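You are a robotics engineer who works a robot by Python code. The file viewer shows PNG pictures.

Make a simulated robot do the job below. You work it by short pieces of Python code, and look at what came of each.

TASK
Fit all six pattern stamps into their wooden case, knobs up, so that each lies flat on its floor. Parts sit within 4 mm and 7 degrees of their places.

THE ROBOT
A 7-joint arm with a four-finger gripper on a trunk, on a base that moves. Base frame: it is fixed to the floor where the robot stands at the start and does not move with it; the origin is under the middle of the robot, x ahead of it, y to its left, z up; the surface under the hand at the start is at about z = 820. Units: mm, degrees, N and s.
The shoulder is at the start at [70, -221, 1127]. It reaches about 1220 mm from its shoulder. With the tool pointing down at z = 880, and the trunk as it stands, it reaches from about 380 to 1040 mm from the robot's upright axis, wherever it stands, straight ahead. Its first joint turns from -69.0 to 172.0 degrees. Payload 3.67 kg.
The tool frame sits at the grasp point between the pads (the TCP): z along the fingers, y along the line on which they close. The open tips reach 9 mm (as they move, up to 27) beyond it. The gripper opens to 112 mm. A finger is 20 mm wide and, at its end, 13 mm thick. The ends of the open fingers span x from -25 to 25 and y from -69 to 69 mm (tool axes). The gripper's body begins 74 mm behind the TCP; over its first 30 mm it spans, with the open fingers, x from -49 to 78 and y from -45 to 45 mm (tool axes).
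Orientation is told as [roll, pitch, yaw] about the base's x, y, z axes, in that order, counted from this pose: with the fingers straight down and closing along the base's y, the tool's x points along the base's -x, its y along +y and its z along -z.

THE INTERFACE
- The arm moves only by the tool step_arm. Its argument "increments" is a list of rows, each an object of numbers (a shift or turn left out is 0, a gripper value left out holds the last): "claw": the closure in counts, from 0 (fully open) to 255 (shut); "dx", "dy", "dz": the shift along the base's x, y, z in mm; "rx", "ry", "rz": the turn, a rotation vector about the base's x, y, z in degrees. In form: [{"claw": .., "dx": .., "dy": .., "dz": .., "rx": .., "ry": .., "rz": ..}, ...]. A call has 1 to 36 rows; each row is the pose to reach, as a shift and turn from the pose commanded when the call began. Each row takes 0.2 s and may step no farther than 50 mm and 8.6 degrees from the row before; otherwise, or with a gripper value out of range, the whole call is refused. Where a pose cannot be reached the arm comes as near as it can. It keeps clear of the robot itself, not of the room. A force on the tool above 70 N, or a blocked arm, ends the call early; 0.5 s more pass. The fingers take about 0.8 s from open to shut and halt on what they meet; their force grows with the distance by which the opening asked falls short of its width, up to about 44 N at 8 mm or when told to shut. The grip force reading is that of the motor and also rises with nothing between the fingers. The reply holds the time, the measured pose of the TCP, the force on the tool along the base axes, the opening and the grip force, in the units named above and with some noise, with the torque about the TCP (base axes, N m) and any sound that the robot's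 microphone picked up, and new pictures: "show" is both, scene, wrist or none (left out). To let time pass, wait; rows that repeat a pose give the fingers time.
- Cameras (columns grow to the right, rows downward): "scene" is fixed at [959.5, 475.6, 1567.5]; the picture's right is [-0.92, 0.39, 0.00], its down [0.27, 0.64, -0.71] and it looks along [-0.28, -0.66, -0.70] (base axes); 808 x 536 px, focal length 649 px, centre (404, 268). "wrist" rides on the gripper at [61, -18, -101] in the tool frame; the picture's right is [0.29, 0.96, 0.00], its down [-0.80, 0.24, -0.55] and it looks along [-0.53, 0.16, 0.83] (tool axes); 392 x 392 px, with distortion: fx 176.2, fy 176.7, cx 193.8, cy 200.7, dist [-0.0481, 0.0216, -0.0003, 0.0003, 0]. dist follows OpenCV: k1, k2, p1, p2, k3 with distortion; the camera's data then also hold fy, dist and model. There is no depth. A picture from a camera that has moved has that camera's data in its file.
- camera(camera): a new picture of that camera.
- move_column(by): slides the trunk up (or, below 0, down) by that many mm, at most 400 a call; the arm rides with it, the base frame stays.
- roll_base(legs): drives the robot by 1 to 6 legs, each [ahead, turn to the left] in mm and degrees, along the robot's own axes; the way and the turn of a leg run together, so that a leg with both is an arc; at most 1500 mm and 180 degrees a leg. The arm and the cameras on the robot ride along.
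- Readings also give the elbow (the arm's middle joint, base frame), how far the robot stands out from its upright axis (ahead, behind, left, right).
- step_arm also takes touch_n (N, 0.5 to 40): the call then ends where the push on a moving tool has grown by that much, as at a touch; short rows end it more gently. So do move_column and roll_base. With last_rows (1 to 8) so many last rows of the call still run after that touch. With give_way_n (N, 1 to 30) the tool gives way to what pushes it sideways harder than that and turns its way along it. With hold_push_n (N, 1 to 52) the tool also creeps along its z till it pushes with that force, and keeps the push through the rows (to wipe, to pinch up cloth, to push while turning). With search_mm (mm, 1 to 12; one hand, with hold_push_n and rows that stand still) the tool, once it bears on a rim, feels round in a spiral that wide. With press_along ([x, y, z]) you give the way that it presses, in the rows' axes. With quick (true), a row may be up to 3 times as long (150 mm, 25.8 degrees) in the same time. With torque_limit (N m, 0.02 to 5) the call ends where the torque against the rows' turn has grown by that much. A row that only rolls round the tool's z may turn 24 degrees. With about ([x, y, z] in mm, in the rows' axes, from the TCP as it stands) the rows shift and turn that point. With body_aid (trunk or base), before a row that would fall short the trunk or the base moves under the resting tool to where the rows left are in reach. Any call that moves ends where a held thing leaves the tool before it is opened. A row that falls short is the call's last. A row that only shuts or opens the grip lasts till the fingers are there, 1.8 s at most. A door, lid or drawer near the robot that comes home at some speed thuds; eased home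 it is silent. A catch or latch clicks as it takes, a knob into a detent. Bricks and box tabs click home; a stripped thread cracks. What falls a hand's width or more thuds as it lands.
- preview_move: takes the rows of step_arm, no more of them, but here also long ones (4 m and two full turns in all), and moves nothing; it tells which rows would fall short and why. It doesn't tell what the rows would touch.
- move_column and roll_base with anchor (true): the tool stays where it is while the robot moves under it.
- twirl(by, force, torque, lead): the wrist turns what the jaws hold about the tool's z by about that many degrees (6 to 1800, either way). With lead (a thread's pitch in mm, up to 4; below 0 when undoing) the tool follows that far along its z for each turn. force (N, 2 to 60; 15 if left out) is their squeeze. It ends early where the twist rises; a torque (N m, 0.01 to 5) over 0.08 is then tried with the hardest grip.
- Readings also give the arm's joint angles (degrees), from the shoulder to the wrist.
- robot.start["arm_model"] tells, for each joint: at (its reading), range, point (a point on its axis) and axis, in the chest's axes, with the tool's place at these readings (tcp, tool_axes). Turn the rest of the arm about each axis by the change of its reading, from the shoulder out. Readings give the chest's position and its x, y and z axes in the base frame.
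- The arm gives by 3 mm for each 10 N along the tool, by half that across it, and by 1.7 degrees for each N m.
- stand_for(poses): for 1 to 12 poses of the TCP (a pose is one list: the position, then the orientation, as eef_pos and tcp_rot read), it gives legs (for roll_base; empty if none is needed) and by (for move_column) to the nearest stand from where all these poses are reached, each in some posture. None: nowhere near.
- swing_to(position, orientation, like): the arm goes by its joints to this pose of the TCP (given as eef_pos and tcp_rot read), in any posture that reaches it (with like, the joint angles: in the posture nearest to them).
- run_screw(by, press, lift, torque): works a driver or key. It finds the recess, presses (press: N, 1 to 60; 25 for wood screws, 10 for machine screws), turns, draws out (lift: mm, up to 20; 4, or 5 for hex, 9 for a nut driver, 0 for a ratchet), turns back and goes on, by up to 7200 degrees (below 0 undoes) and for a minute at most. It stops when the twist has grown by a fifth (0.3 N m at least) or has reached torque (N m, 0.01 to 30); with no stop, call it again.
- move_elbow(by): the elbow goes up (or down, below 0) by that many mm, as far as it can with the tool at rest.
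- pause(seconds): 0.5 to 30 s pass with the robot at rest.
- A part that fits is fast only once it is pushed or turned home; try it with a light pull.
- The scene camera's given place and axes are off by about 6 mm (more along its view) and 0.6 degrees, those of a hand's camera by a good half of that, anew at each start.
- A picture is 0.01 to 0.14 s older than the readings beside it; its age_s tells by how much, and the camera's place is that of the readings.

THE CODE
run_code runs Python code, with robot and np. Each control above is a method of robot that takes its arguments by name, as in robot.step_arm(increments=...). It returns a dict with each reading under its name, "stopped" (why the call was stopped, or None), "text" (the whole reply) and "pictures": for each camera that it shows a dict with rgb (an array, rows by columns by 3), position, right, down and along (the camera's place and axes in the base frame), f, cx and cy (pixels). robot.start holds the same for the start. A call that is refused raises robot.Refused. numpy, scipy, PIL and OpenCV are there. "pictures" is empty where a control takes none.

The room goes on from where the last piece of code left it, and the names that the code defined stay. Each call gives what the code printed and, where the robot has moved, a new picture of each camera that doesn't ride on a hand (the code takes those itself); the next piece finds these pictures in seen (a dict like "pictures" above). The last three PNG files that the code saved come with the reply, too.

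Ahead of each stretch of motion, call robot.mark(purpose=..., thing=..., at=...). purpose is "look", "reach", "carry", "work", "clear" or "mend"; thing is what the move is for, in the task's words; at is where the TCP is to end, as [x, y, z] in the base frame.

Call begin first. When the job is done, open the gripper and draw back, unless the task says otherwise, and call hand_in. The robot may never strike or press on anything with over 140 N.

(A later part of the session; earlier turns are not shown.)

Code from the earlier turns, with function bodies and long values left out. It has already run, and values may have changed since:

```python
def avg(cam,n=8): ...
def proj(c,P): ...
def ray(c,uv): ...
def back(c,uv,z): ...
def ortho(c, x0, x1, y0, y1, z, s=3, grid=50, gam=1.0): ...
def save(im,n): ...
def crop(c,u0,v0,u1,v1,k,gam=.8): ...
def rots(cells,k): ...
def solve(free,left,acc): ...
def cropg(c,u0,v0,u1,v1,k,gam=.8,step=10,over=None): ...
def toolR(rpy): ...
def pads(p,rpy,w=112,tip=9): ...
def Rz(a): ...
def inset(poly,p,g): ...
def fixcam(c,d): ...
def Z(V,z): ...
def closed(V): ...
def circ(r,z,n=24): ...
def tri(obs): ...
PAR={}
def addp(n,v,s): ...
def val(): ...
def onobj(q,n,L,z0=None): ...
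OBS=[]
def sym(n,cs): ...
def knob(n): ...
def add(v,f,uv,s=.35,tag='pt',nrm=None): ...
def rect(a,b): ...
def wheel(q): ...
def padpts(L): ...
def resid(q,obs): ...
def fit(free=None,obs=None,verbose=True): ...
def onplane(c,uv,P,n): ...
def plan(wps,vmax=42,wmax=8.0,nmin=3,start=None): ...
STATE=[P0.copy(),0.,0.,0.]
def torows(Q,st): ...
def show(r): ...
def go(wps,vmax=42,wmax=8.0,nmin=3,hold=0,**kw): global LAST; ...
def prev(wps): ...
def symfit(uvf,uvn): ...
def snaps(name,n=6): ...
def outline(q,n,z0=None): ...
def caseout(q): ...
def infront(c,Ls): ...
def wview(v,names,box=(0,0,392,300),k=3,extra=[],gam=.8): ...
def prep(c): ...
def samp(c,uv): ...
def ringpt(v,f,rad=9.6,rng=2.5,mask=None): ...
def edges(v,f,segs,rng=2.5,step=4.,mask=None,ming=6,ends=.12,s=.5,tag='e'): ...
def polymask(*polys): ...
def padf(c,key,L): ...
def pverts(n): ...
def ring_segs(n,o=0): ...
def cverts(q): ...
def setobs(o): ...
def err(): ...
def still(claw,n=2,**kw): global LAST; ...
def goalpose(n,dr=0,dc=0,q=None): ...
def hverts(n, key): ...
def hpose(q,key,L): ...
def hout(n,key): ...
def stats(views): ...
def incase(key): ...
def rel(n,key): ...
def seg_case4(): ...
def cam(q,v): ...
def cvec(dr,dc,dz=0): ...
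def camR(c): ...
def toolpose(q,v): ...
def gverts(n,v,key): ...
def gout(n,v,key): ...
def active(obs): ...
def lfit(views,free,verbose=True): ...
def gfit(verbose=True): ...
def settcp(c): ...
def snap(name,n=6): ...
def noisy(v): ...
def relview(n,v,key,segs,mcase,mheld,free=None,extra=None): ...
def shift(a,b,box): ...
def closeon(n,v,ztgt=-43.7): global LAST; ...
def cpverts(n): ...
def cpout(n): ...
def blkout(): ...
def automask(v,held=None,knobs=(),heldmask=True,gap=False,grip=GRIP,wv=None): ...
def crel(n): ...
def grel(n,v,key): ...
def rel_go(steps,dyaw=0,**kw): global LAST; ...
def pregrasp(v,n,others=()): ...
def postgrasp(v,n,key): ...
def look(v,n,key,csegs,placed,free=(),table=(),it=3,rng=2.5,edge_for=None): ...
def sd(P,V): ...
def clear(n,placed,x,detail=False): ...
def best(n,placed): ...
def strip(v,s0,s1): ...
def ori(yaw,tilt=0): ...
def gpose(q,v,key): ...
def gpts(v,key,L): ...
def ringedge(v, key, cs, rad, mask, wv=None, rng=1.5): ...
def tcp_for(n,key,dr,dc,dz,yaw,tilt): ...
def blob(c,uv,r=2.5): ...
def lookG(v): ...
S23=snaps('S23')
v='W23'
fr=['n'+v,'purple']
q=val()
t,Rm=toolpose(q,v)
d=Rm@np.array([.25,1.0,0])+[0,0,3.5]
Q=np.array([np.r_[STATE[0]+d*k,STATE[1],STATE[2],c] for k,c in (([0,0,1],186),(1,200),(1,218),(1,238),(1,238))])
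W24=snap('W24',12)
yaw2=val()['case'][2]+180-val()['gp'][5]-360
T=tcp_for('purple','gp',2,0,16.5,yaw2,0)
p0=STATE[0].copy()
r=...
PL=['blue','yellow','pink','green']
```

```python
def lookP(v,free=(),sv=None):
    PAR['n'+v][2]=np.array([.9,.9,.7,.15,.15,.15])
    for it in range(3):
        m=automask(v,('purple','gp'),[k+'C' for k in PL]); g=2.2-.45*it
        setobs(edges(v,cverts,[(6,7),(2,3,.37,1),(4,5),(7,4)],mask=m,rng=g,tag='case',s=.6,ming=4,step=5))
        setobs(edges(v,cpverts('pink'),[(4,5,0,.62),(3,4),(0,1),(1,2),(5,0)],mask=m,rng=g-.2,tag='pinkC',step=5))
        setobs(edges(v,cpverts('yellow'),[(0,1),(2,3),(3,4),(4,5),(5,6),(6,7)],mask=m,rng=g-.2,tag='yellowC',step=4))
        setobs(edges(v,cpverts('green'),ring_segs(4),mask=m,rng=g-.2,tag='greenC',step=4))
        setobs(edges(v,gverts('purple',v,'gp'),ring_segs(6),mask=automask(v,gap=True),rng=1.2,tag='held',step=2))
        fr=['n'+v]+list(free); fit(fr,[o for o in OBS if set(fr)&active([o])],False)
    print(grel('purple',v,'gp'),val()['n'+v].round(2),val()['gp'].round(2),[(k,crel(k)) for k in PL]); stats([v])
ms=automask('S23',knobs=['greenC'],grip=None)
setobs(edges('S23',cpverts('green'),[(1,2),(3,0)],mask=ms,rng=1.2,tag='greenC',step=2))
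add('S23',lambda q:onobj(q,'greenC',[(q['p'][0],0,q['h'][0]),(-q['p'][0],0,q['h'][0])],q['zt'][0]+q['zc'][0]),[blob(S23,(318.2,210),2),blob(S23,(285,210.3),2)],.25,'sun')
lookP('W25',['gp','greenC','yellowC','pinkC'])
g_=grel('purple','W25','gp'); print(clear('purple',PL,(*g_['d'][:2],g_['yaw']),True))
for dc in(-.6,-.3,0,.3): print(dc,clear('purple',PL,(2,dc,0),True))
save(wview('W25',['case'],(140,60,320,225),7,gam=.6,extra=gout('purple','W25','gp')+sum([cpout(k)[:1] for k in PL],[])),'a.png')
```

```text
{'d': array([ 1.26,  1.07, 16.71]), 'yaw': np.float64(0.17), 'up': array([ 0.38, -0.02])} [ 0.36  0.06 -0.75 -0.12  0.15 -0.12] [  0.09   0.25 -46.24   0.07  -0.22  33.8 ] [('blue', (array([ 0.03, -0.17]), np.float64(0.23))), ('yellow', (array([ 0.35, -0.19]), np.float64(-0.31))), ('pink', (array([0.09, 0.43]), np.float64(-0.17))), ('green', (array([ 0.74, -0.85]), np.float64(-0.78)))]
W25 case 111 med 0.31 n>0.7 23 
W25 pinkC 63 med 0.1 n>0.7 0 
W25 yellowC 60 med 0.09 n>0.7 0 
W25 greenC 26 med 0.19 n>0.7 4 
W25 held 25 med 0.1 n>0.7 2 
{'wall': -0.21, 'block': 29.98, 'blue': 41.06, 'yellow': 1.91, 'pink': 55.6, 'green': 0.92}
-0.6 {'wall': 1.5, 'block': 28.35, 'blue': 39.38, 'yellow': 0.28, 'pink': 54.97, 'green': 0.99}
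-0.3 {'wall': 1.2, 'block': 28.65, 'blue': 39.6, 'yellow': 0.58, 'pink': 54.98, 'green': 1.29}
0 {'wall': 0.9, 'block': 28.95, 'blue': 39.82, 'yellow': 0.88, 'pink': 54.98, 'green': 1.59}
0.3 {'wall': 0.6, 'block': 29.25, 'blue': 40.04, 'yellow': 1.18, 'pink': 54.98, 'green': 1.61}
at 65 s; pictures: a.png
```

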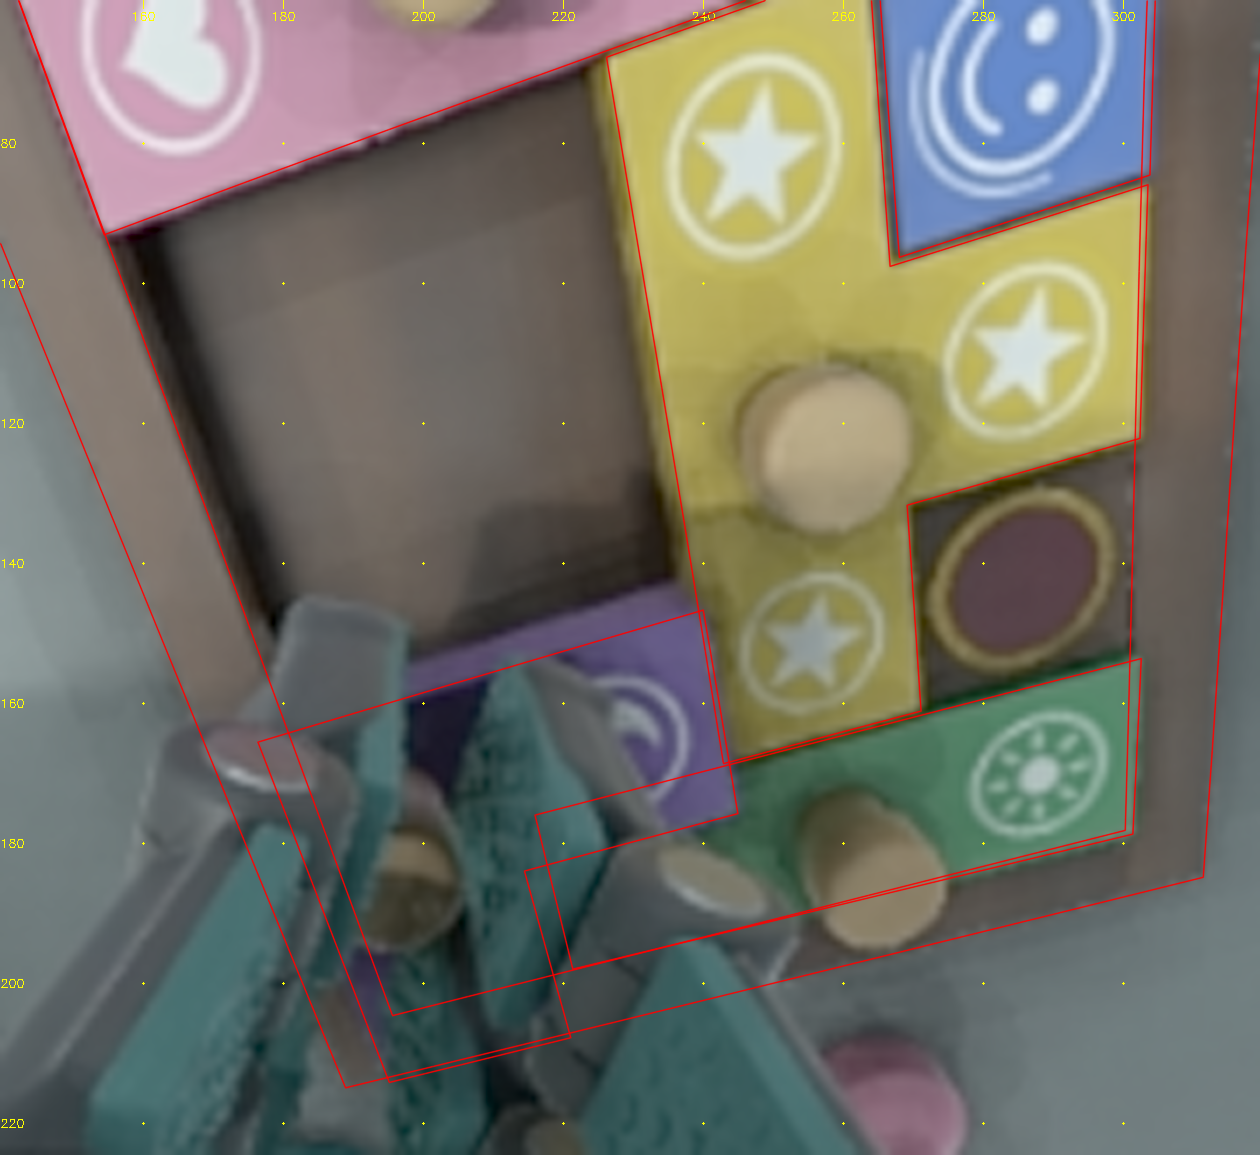

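```python
r=rel_go([(.8,-.9,-1.5),(.8,-.9,-3)],dyaw=-.15)
W26=snap('W26',10); PAR['nW26'][0]=PAR['nW25'][0].copy()
lookP('W26')
g_=grel('purple','W26','gp'); print(clear('purple',PL,(*g_['d'][:2],g_['yaw']),True))
```

```text
t: 65.4
eef_pos: [747.5, -340.6, 891.4]
tcp_rot: [0.1, -0.1, -145.6]
contact_force: [-0.1, -0.2, 0.2]
ft_torque: [0.0, 0.0, -0.01]
width: 11.7
grasp_force: 18.2

stopped None
W26 tcp [ 748.17 -341.37  893.51] [   0.1    -0.07 -145.59] cmd [ 748.77 -341.84  892.61 -145.48    0.  ]
{'d': array([ 2.7 , -0.13, 13.53]), 'yaw': np.float64(-0.32), 'up': array([ 0.35, -0.08])} [-0.12 -0.25 -0.98  0.01  0.05 -0.04] [  0.09   0.25 -46.24   0.07  -0.22  33.8 ] [('blue', (array([ 0.03, -0.17]), np.float64(0.23))), ('yellow', (array([ 0.35, -0.19]), np.float64(-0.31))), ('pink', (array([0.09, 0.43]), np.float64(-0.17))), ('green', (array([ 0.74, -0.85]), np.float64(-0.78)))]
W26 case 112 med 0.3 n>0.7 18 
W26 pinkC 70 med 0.1 n>0.7 0 
W26 yellowC 59 med 0.12 n>0.7 0 
W26 greenC 26 med 0.22 n>0.7 2 
W26 held 26 med 0.2 n>0.7 2 
{'wall': 0.8, 'block': 28.76, 'blue': 39.36, 'yellow': 0.83, 'pink': 54.36, 'green': 1.7}
at 65 s; pictures: scene
```

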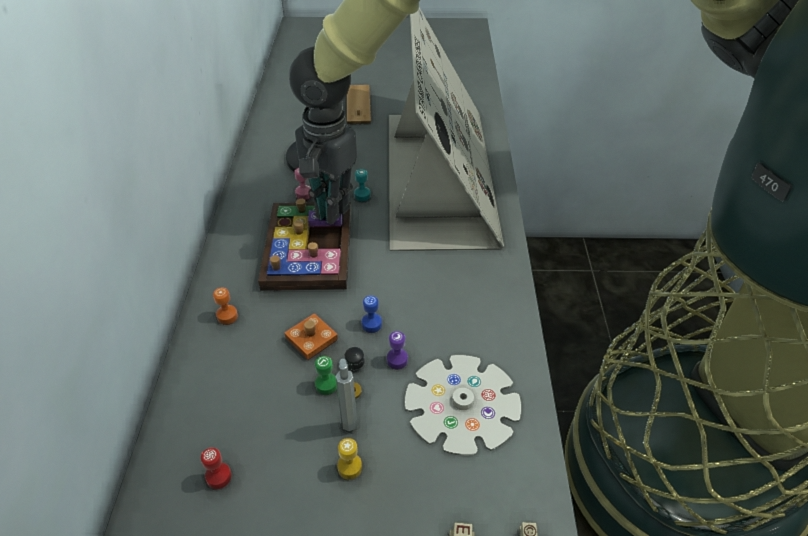

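```python
r=rel_go([(0,0,-1.2),(0,0,-2.6),(0,0,-4.3),(-.2,0,-6.5),(-1.4,0,-9),(-2.7,0,-11),(-3,0,-12.4),(-3,0,-13.5),(-3,0,-14.3),(-3,0,-15.1)],dyaw=.2,touch_n=2.5)
W27=snap('W27',10); S27=snaps('S27'); PAR['nW27'][0]=PAR['nW26'][0].copy()
lookP('W27',['greenC'])
save(np.hstack([wview('W27',['case'],(120,20,350,240),4,gam=.7,extra=gout('purple','W27','gp')),cropg(S27,255,180,355,290,8,gam=.7)]),'a.png')
```

```text
t: 67.6
eef_pos: [747.9, -343.1, 878.8]
tcp_rot: [0.1, -0.1, -145.6]
contact_force: [-0.1, 0.1, 1.3]
ft_torque: [0.04, 0.04, 0.01]
width: 11.7
grasp_force: 18.4

stopped None
W27 tcp [ 748.09 -346.06  877.16] [   0.02    0.04 -145.55] cmd [ 747.67 -344.63  877.51 -145.28    0.  ]
{'d': array([-0.34, -0.55, -1.3 ]), 'yaw': np.float64(-0.36), 'up': array([0.14, 0.25])} [-1.09  1.41  0.53 -0.05 -0.28 -0.12] [  0.09   0.25 -46.24   0.07  -0.22  33.8 ] [('blue', (array([ 0.03, -0.17]), np.float64(0.23))), ('yellow', (array([ 0.35, -0.19]), np.float64(-0.31))), ('pink', (array([0.09, 0.43]), np.float64(-0.17))), ('green', (array([ 1.  , -0.89]), np.float64(-1.46)))]
W27 case 140 med 0.24 n>0.7 10 
W27 pinkC 58 med 0.1 n>0.7 3 
W27 yellowC 66 med 0.1 n>0.7 0 
W27 greenC 29 med 0.2 n>0.7 2 
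W27 held 17 med 0.3 n>0.7 8
at 68 s; pictures: scene, a.png
```

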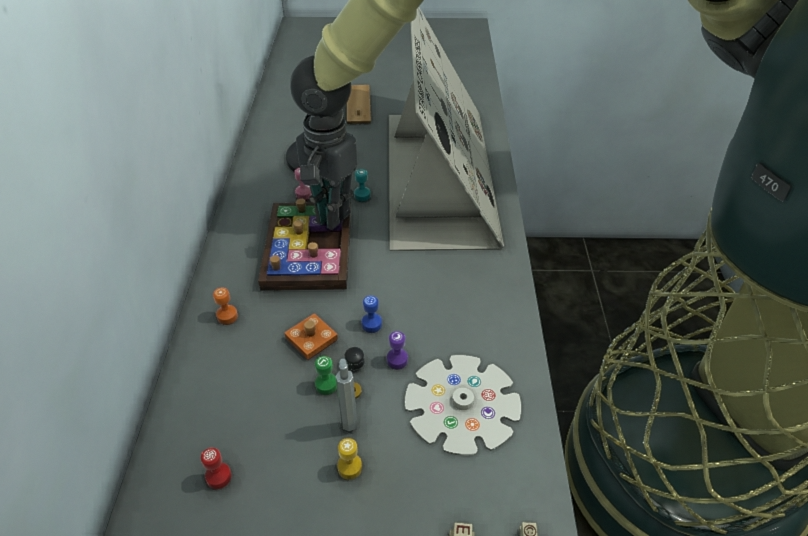

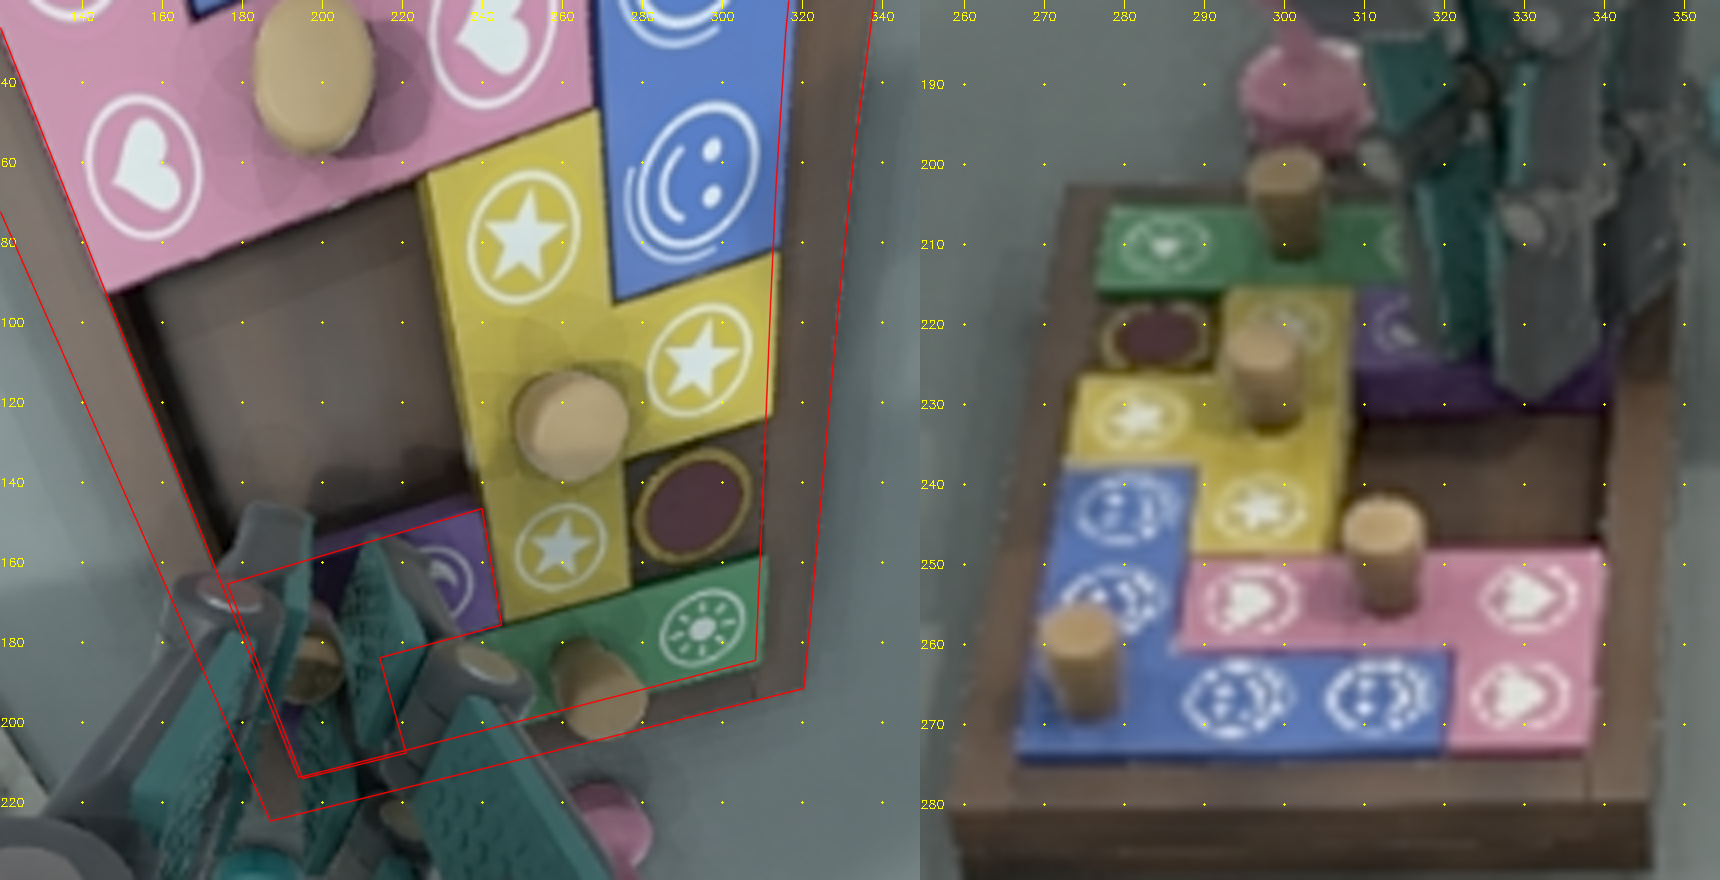

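```python
t,Rp=gpose(val(),'W27','gp'); addp('purpleC',[t[0],t[1],np.degrees(np.arctan2(Rp[1,0],Rp[0,0]))%360],[.6,.6,.7])
OBS[:]=[o for o in OBS if not(o[0]=='W27' and o[5] in('held',))]
STATE[0]=STATE[0]+[0,0,.3]
robot.mark(purpose='clear',thing='purple pattern stamp',at=[748,-345,920])
r=still(202,2)
q=val(); tgt=np.r_[q['orange'][:2],865.3]
robot.mark(purpose='reach',thing='orange pattern stamp',at=tgt.round(1).tolist())
p0=STATE[0].copy(); y0=STATE[1]
r=go([(p0+[0,0,27],y0,0,200),(p0+[22,42,50],y0+14,0,195),(tgt+[-18,-36,56],-94,0,190),(tgt+[0,0,25],-88,0,190),(tgt,-88,0,190)],hold=1)
W28=snap('W28',8); S28=snaps('S28')
pregrasp('W28','orange')
save(wview('W28',['orange'],(110,90,300,250),6),'a.png')
```

```text
t: 68.4
eef_pos: [747.6, -343.7, 877.3]
tcp_rot: [0.0, 0.0, -145.1]
contact_force: [-0.5, -0.1, 1.5]
mean force: [0.15, 0.24, 0.29]
ft_torque: [0.02, -0.01, 0.01]
width: 22.8
grasp_force: 0.1
joint angles: [134.2, -3.7, -17.1, 101.8, 25.2, -36.8, 115.0]
elbow: [468.5, -202.2, 1462.8]
joints allow a turn about the tool's z of: [70.0, -360.0]
trunk travel left (down, up): [-574.0, 266.0]
robot x, y, heading: [-1.1, -1.6, -0.0]
stands out: [817.0, 280.0, 300.0, 409.0]
chest position: [-0.9, -0.2, 1126.8]
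chest axes: [[1.0, 0.0, -0.0003], [0.0, 1.0, 0.0003], [0.0003, -0.0003, 1.0]]
12 rows
t: 71.0
eef_pos: [853.1, -128.7, 863.4]
tcp_rot: [-0.3, -0.1, -88.0]
contact_force: [0.7, -1.2, -0.4]
ft_torque: [0.01, -0.01, 0.01]
width: 29.0
grasp_force: 0.0
joint angles: [127.6, -9.6, -0.9, 84.4, 9.3, -43.5, 88.4]
elbow: [500.8, -138.3, 1409.3]
joints allow a turn about the tool's z of: [60.0, -310.0]
trunk travel left (down, up): [-574.0, 266.0]
robot x, y, heading: [-1.1, -1.6, -0.0]
stands out: [909.0, 280.0, 300.0, 300.0]
chest position: [-0.8, -0.3, 1126.7]
chest axes: [[1.0, 0.0, -0.0004], [0.0, 1.0, 0.0004], [0.0004, -0.0004, 1.0]]
W28 tcp [ 853.25 -130.37  862.46] [ -0.37  -0.07 -88.02] cmd [ 853.58 -131.95  865.3   -88.      0.  ]
orange [ 853.55 -131.94   20.32] knob in tool [  1.22   0.81 -41.95] n [-0.26 -0.29  0.47 -0.03  0.02  0.04]
W28 orange 16 med 0.12 n>0.7 0
at 71 s; pictures: scene, a.png
```

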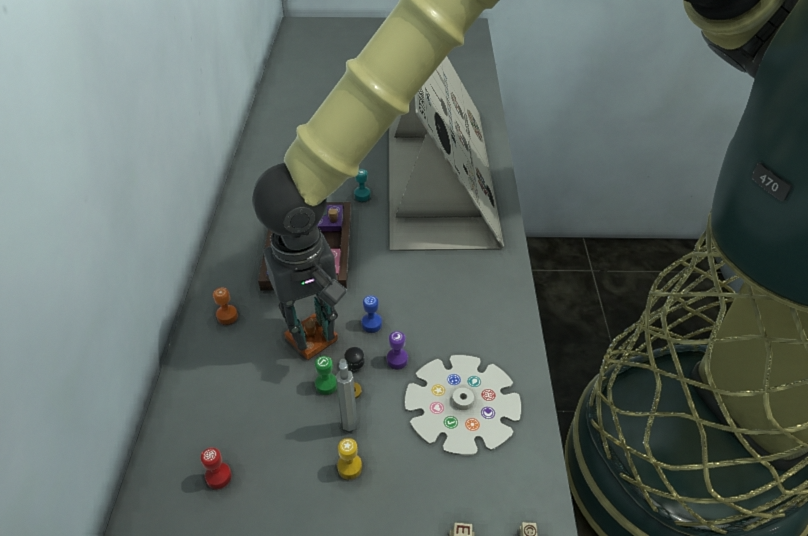

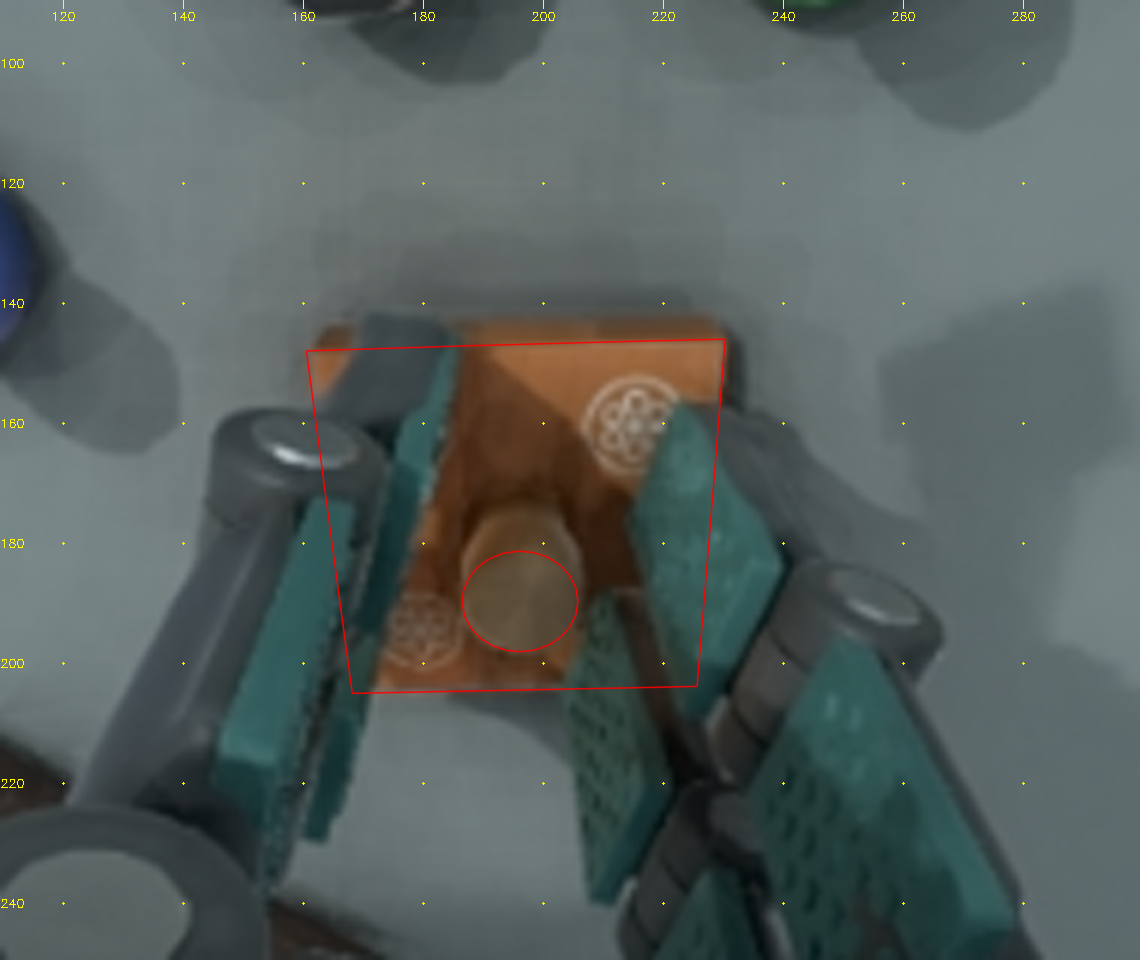

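```python
q=val(); t,Rm=toolpose(q,'W28'); d=Rm@np.array([1.1,.7,0])*.8+[0,0,1.0]
Q=np.array([np.r_[STATE[0]+d,STATE[1],STATE[2],c] for c in (198,215,238,238)])
r=robot.step_arm(increments=torows(Q,STATE)); LAST=r; STATE[0]=STATE[0]+d; STATE[3]=238; print(r['text'].split('joint angles')[0])
W29=snap('W29',12)
z0=-41.95-(W29['tcp'][2]-W28['tcp'][2]); print(z0)
addp('go',[.05,.1,z0,0,0,20.4-W29['rpy'][2]],[.25,.25,.7,.4,.4,1.5])
for it in range(3):
    setobs(edges('W29',gverts('orange','W29','go'),ring_segs(4),mask=automask('W29',gap=True),rng=2.2-.4*it,tag='held',step=2)); lfit(['W29'],['go'],it==2)
stats(['W29'])
save(np.hstack([wview('W29',[],(145,125,255,235),7,extra=gout('orange','W29','go'),gam=.7),cropg(W29,145,125,255,235,7,gam=.7)]),'a.png')
```

```text
t: 72.5
eef_pos: [854.0, -130.4, 865.7]
tcp_rot: [0.1, -0.3, -88.1]
contact_force: [-0.4, -0.5, 0.0]
mean force: [-0.02, 0.26, 0.56]
ft_torque: [-0.01, -0.01, -0.01]
width: 11.6
grasp_force: 18.9

W29 tcp [ 853.17 -131.03  866.43] [  0.16  -0.27 -88.13] cmd [ 854.17 -132.81  866.3   -88.      0.  ]
-45.926420800247186
go [  0.01  -0.02 -45.23   0.01   0.04 109.05] +- [0.16 0.15 0.46 0.38 0.37 0.27]
W29 held 30 med 0.11 n>0.7 0
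at 73 s; pictures: scene, a.png
```

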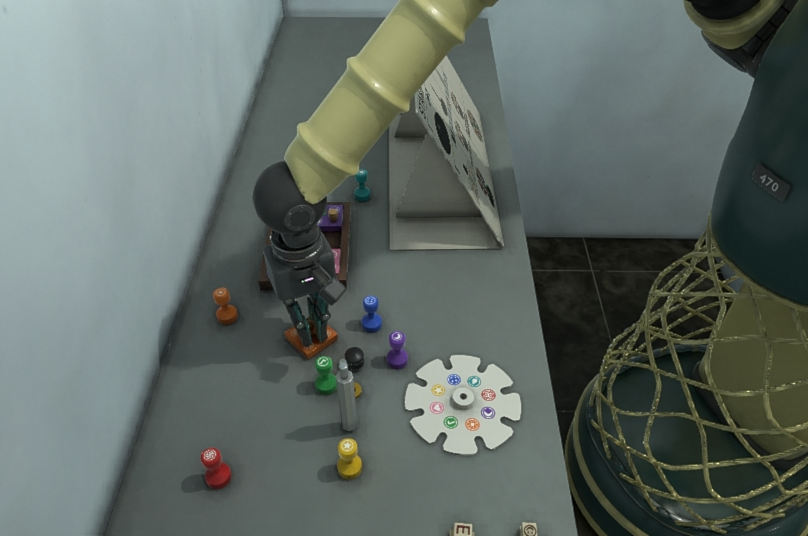

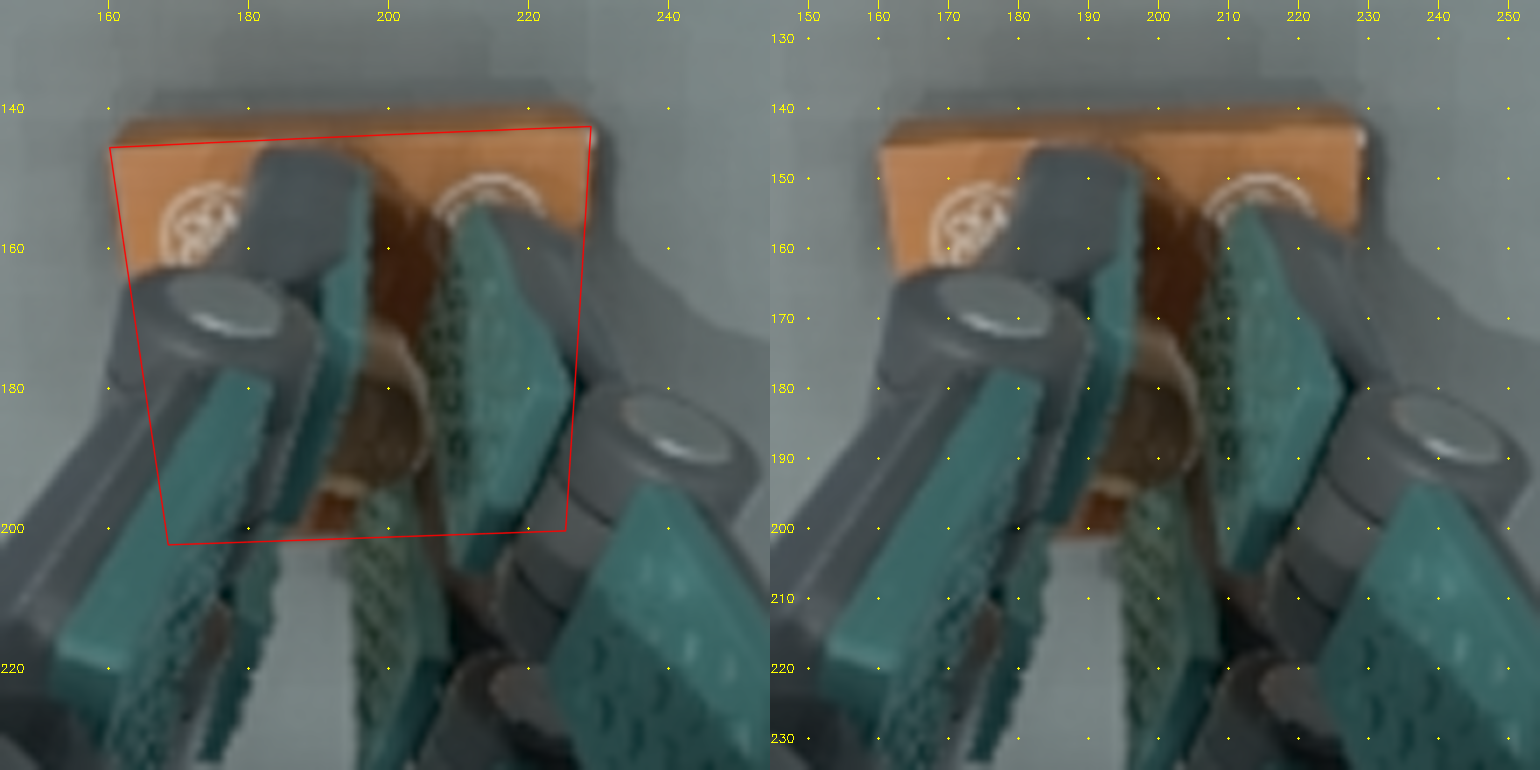

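```python
yaw2=val()['case'][2]-90-val()['go'][5]; T=tcp_for('orange','go',0,0,16,yaw2,0); print(T,yaw2)
robot.mark(purpose='carry',thing='orange pattern stamp',at=(T-[0,0,16]).round(1).tolist())
p0=STATE[0].copy()
r=go([(p0+[-1,-3,32],-88,0,238),([835,-180,926],-102,0,238),(T+[10,22,36],yaw2+3,0,238),(T+[0,0,24],yaw2,0,238),(T,yaw2,0,238)],vmax=34,hold=1)
W30=snap('W30',12); S30=snaps('S30')
PL=['blue','yellow','pink','green','purple']
save(wview('W30',['case'],(100,0,392,260),4,gam=.7,extra=gout('orange','W30','go')+sum([cpout(k) for k in PL],[])),'a.png'); save(cropg(cam(val(),'S30'),265,180,365,280,10,gam=.7,over=gout('orange','W30','go')),'b.png')
```

```text
[ 775.401341   -310.47800686  893.97507687] -130.55028699081754
11 rows
t: 75.0
eef_pos: [776.3, -310.5, 894.5]
tcp_rot: [0.0, 0.1, -130.6]
contact_force: [0.6, -0.2, -0.1]
ft_torque: [0.01, 0.0, -0.01]
width: 11.6
grasp_force: 18.4
joint angles: [134.5, -4.4, -14.0, 98.2, 20.7, -39.4, 107.3]
elbow: [467.0, -190.8, 1465.3]
joints allow a turn about the tool's z of: [80.0, -340.0]
trunk travel left (down, up): [-574.0, 266.0]
robot x, y, heading: [-1.1, -1.6, -0.0]
stands out: [844.0, 280.0, 300.0, 372.0]
chest position: [-0.9, -0.1, 1126.6]
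chest axes: [[1.0, -0.0001, -0.0003], [0.0001, 1.0, 0.0002], [0.0003, -0.0002, 1.0]]
W30 tcp [ 776.36 -310.75  893.86] [  -0.02    0.03 -130.53] cmd [ 775.4  -310.48  893.98 -130.55    0.  ]
at 75 s; pictures: scene, a.png, b.png
```

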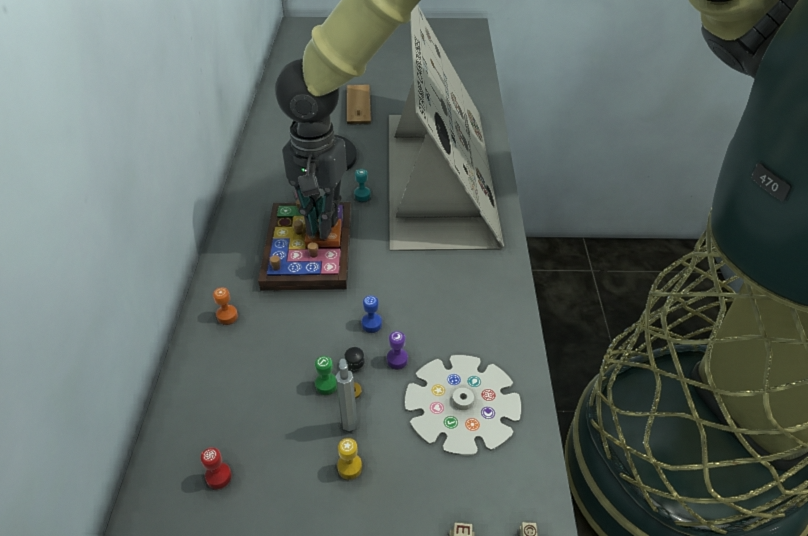

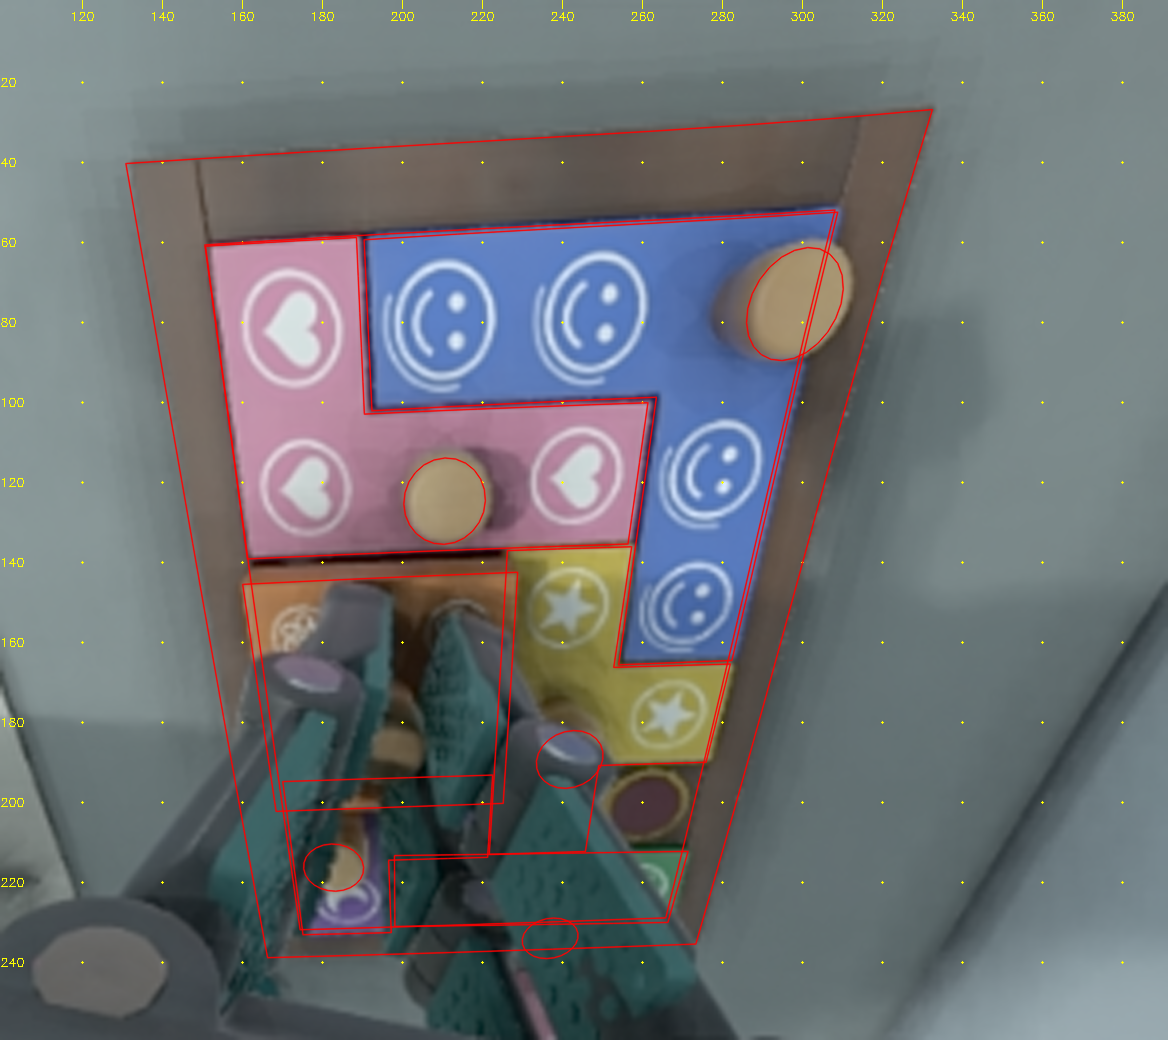

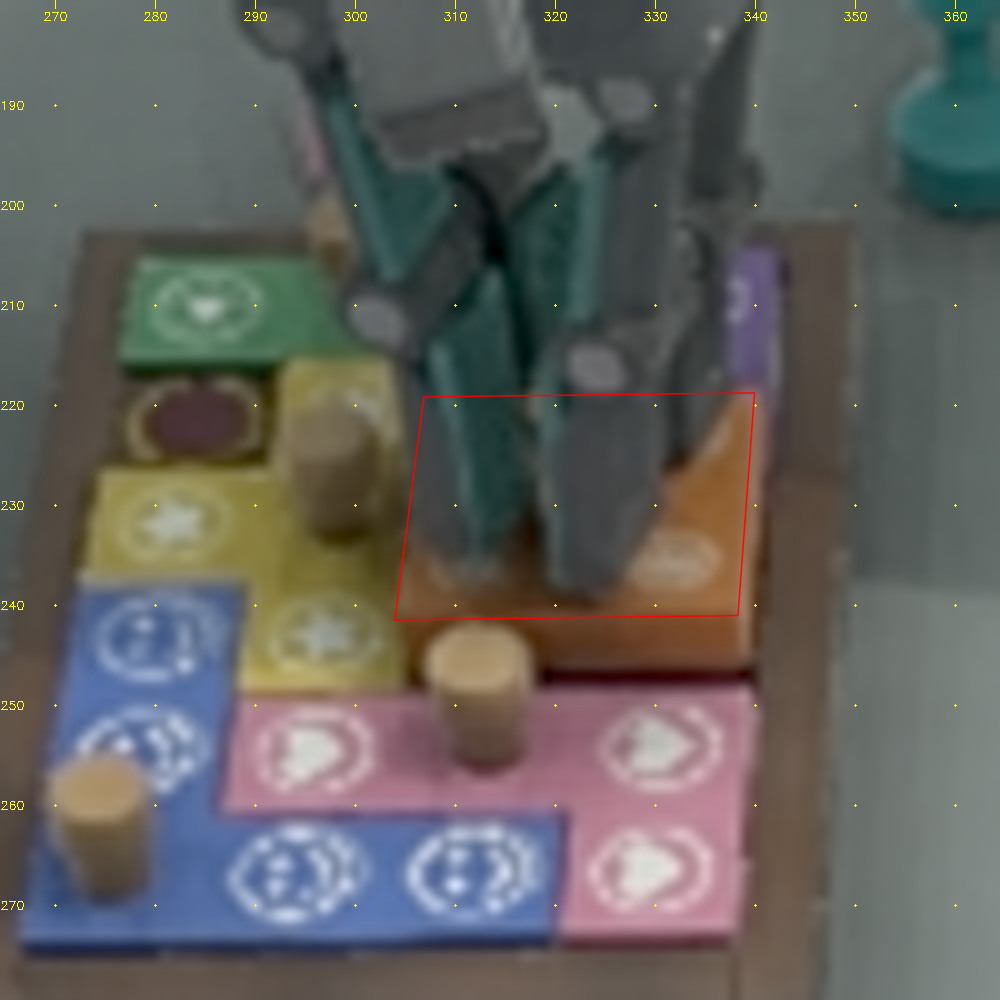

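```python
def lookO(v,free=()):
    PAR['n'+v][2]=np.array([.9,.9,.7,.15,.15,.15])
    for it in range(3):
        m=automask(v,('orange','go'),[k+'C' for k in PL]); g=2.0-.4*it
        setobs(edges(v,cverts,[(6,7),(5,6),(4,5)],mask=m,rng=g,tag='case',s=.6,ming=4,step=5))
        setobs(edges(v,cpverts('pink'),ring_segs(6),mask=m,rng=g-.2,tag='pinkC',step=5))
        setobs(edges(v,cpverts('blue'),[(0,1),(5,0)],mask=m,rng=g-.2,tag='blueC',step=6))
        setobs(edges(v,cpverts('yellow'),[(0,1),(3,4),(4,5),(5,6),(6,7)],mask=m,rng=g-.2,tag='yellowC',step=4))
        mg=automask(v,gap=True)
        setobs(edges(v,cpverts('purple'),[(1,2)],mask=mg,rng=g,tag='purpleC',step=2))
        setobs(edges(v,gverts('orange',v,'go'),ring_segs(4),mask=mg,rng=1.1,tag='held',step=2))
        fr=['n'+v]+list(free); fit(fr,[o for o in OBS if set(fr)&active([o])],False)
    print(grel('orange',v,'go'),val()['n'+v].round(2),val()['go'].round(2),[(k,crel(k)) for k in PL]); stats([v])
lookO('W30',['go','pinkC','yellowC','blueC','purpleC'])
g_=grel('orange','W30','go'); print(clear('orange',PL,(*g_['d'][:2],g_['yaw']),True)); m=best('orange',PL)
save(np.hstack([wview('W30',['case'],(145,120,245,245),7,gam=.6,extra=gout('orange','W30','go')+sum([cpout(k)[:1] for k in PL],[])),cropg(W30,145,120,245,245,7,gam=.6)]),'a.png')
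```

```text
{'d': array([-0.23, -0.27, 16.01]), 'yaw': np.float64(0.0), 'up': array([-0.06,  0.13])} [-0.85  0.02 -0.1  -0.09 -0.09 -0.07] [  0.02  -0.02 -45.     0.     0.08 109.1 ] [('blue', (array([ 0.04, -0.18]), np.float64(0.22))), ('yellow', (array([ 0.31, -0.23]), np.float64(-0.26))), ('pink', (array([0.07, 0.39]), np.float64(-0.13))), ('green', (array([ 1.  , -0.89]), np.float64(-1.46))), ('purple', (array([-0.64, -0.55]), np.float64(-0.23)))]
W30 case 102 med 0.2 n>0.7 5 
W30 pinkC 54 med 0.2 n>0.7 0 
W30 blueC 33 med 0.09 n>0.7 0 
W30 yellowC 25 med 0.12 n>0.7 0 
W30 purpleC 9 med 0.13 n>0.7 0 
W30 held 30 med 0.1 n>0.7 0 
{'wall': 1.17, 'block': 28.69, 'blue': 28.92, 'yellow': 0.8, 'pink': 1.18, 'green': 26.64, 'purple': 1.27}
best [-0.3  -0.08] {'wall': 0.98, 'block': 28.88, 'blue': 28.99, 'yellow': 1.0, 'pink': 1.25, 'green': 26.57, 'purple': 1.2}
at 75 s; pictures: a.png
```

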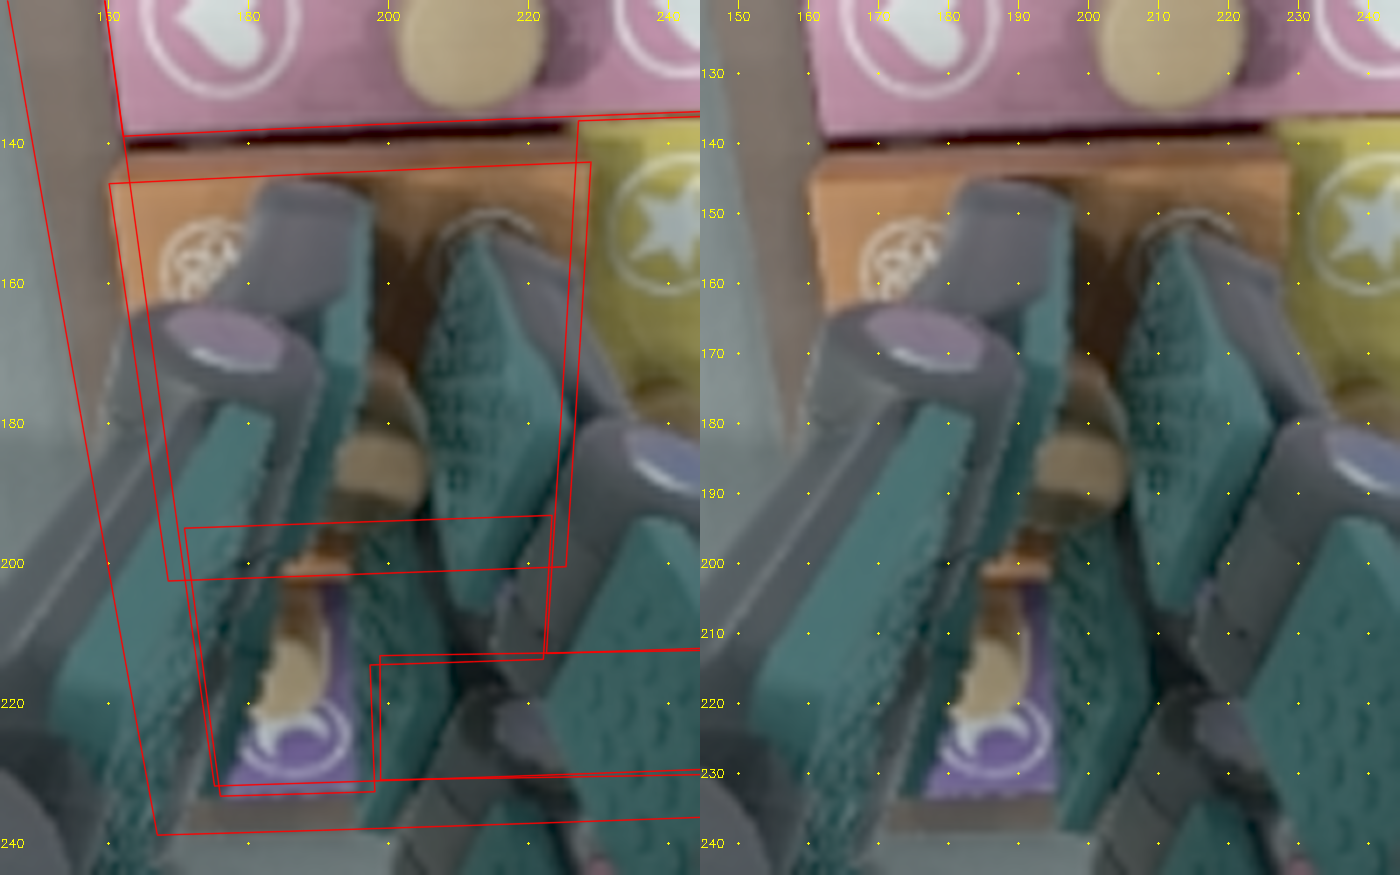

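```python
a,b=0,.1
r=rel_go([(a,b,-1.5),(a,b,-3),(a,b,-4.5),(a,b,-6.3),(a,b,-8.5),(a,b,-11.5),(a,b,-14),(a,b,-15.4),(a,b,-16.3),(a,b,-17.1),(a,b,-17.8)],touch_n=2.5)
W31=snap('W31',10); S31=snaps('S31'); PAR['nW31'][0]=PAR['nW30'][0].copy()
lookO('W31')
save(np.hstack([wview('W31',['case'],(120,20,350,260),4,gam=.7,extra=gout('orange','W31','go')),cropg(S31,255,175,355,295,8,gam=.7)]),'a.png')
```

```text
t: 77.8
eef_pos: [774.9, -308.9, 877.7]
tcp_rot: [0.1, 0.1, -130.6]
contact_force: [-0.9, 1.1, 0.5]
ft_torque: [-0.04, 0.02, 0.01]
width: 11.6
grasp_force: 17.5

stopped stopped in row 11: the force on the tool changed by as much as was asked; the commanded pose now lies on the row's line, as far along as the tool got
W31 tcp [ 774.83 -310.81  878.48] [   0.11    0.06 -130.46] cmd [ 774.83 -310.81  878.48 -130.55    0.  ]
{'d': array([ 0.25,  0.12, -0.46]), 'yaw': np.float64(0.04), 'up': array([-0.  ,  0.23])} [ 0.44  0.72 -1.19 -0.1  -0.04 -0.11] [  0.02  -0.02 -45.     0.     0.08 109.1 ] [('blue', (array([ 0.04, -0.18]), np.float64(0.22))), ('yellow', (array([ 0.31, -0.23]), np.float64(-0.26))), ('pink', (array([0.07, 0.39]), np.float64(-0.13))), ('green', (array([ 1.  , -0.89]), np.float64(-1.46))), ('purple', (array([-0.64, -0.55]), np.float64(-0.23)))]
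W31 case 115 med 0.2 n>0.7 4 
W31 pinkC 61 med 0.2 n>0.7 0 
W31 blueC 38 med 0.18 n>0.7 0 
W31 yellowC 27 med 0.21 n>0.7 0 
W31 held 16 med 0.15 n>0.7 5
at 78 s; pictures: scene, a.png
```

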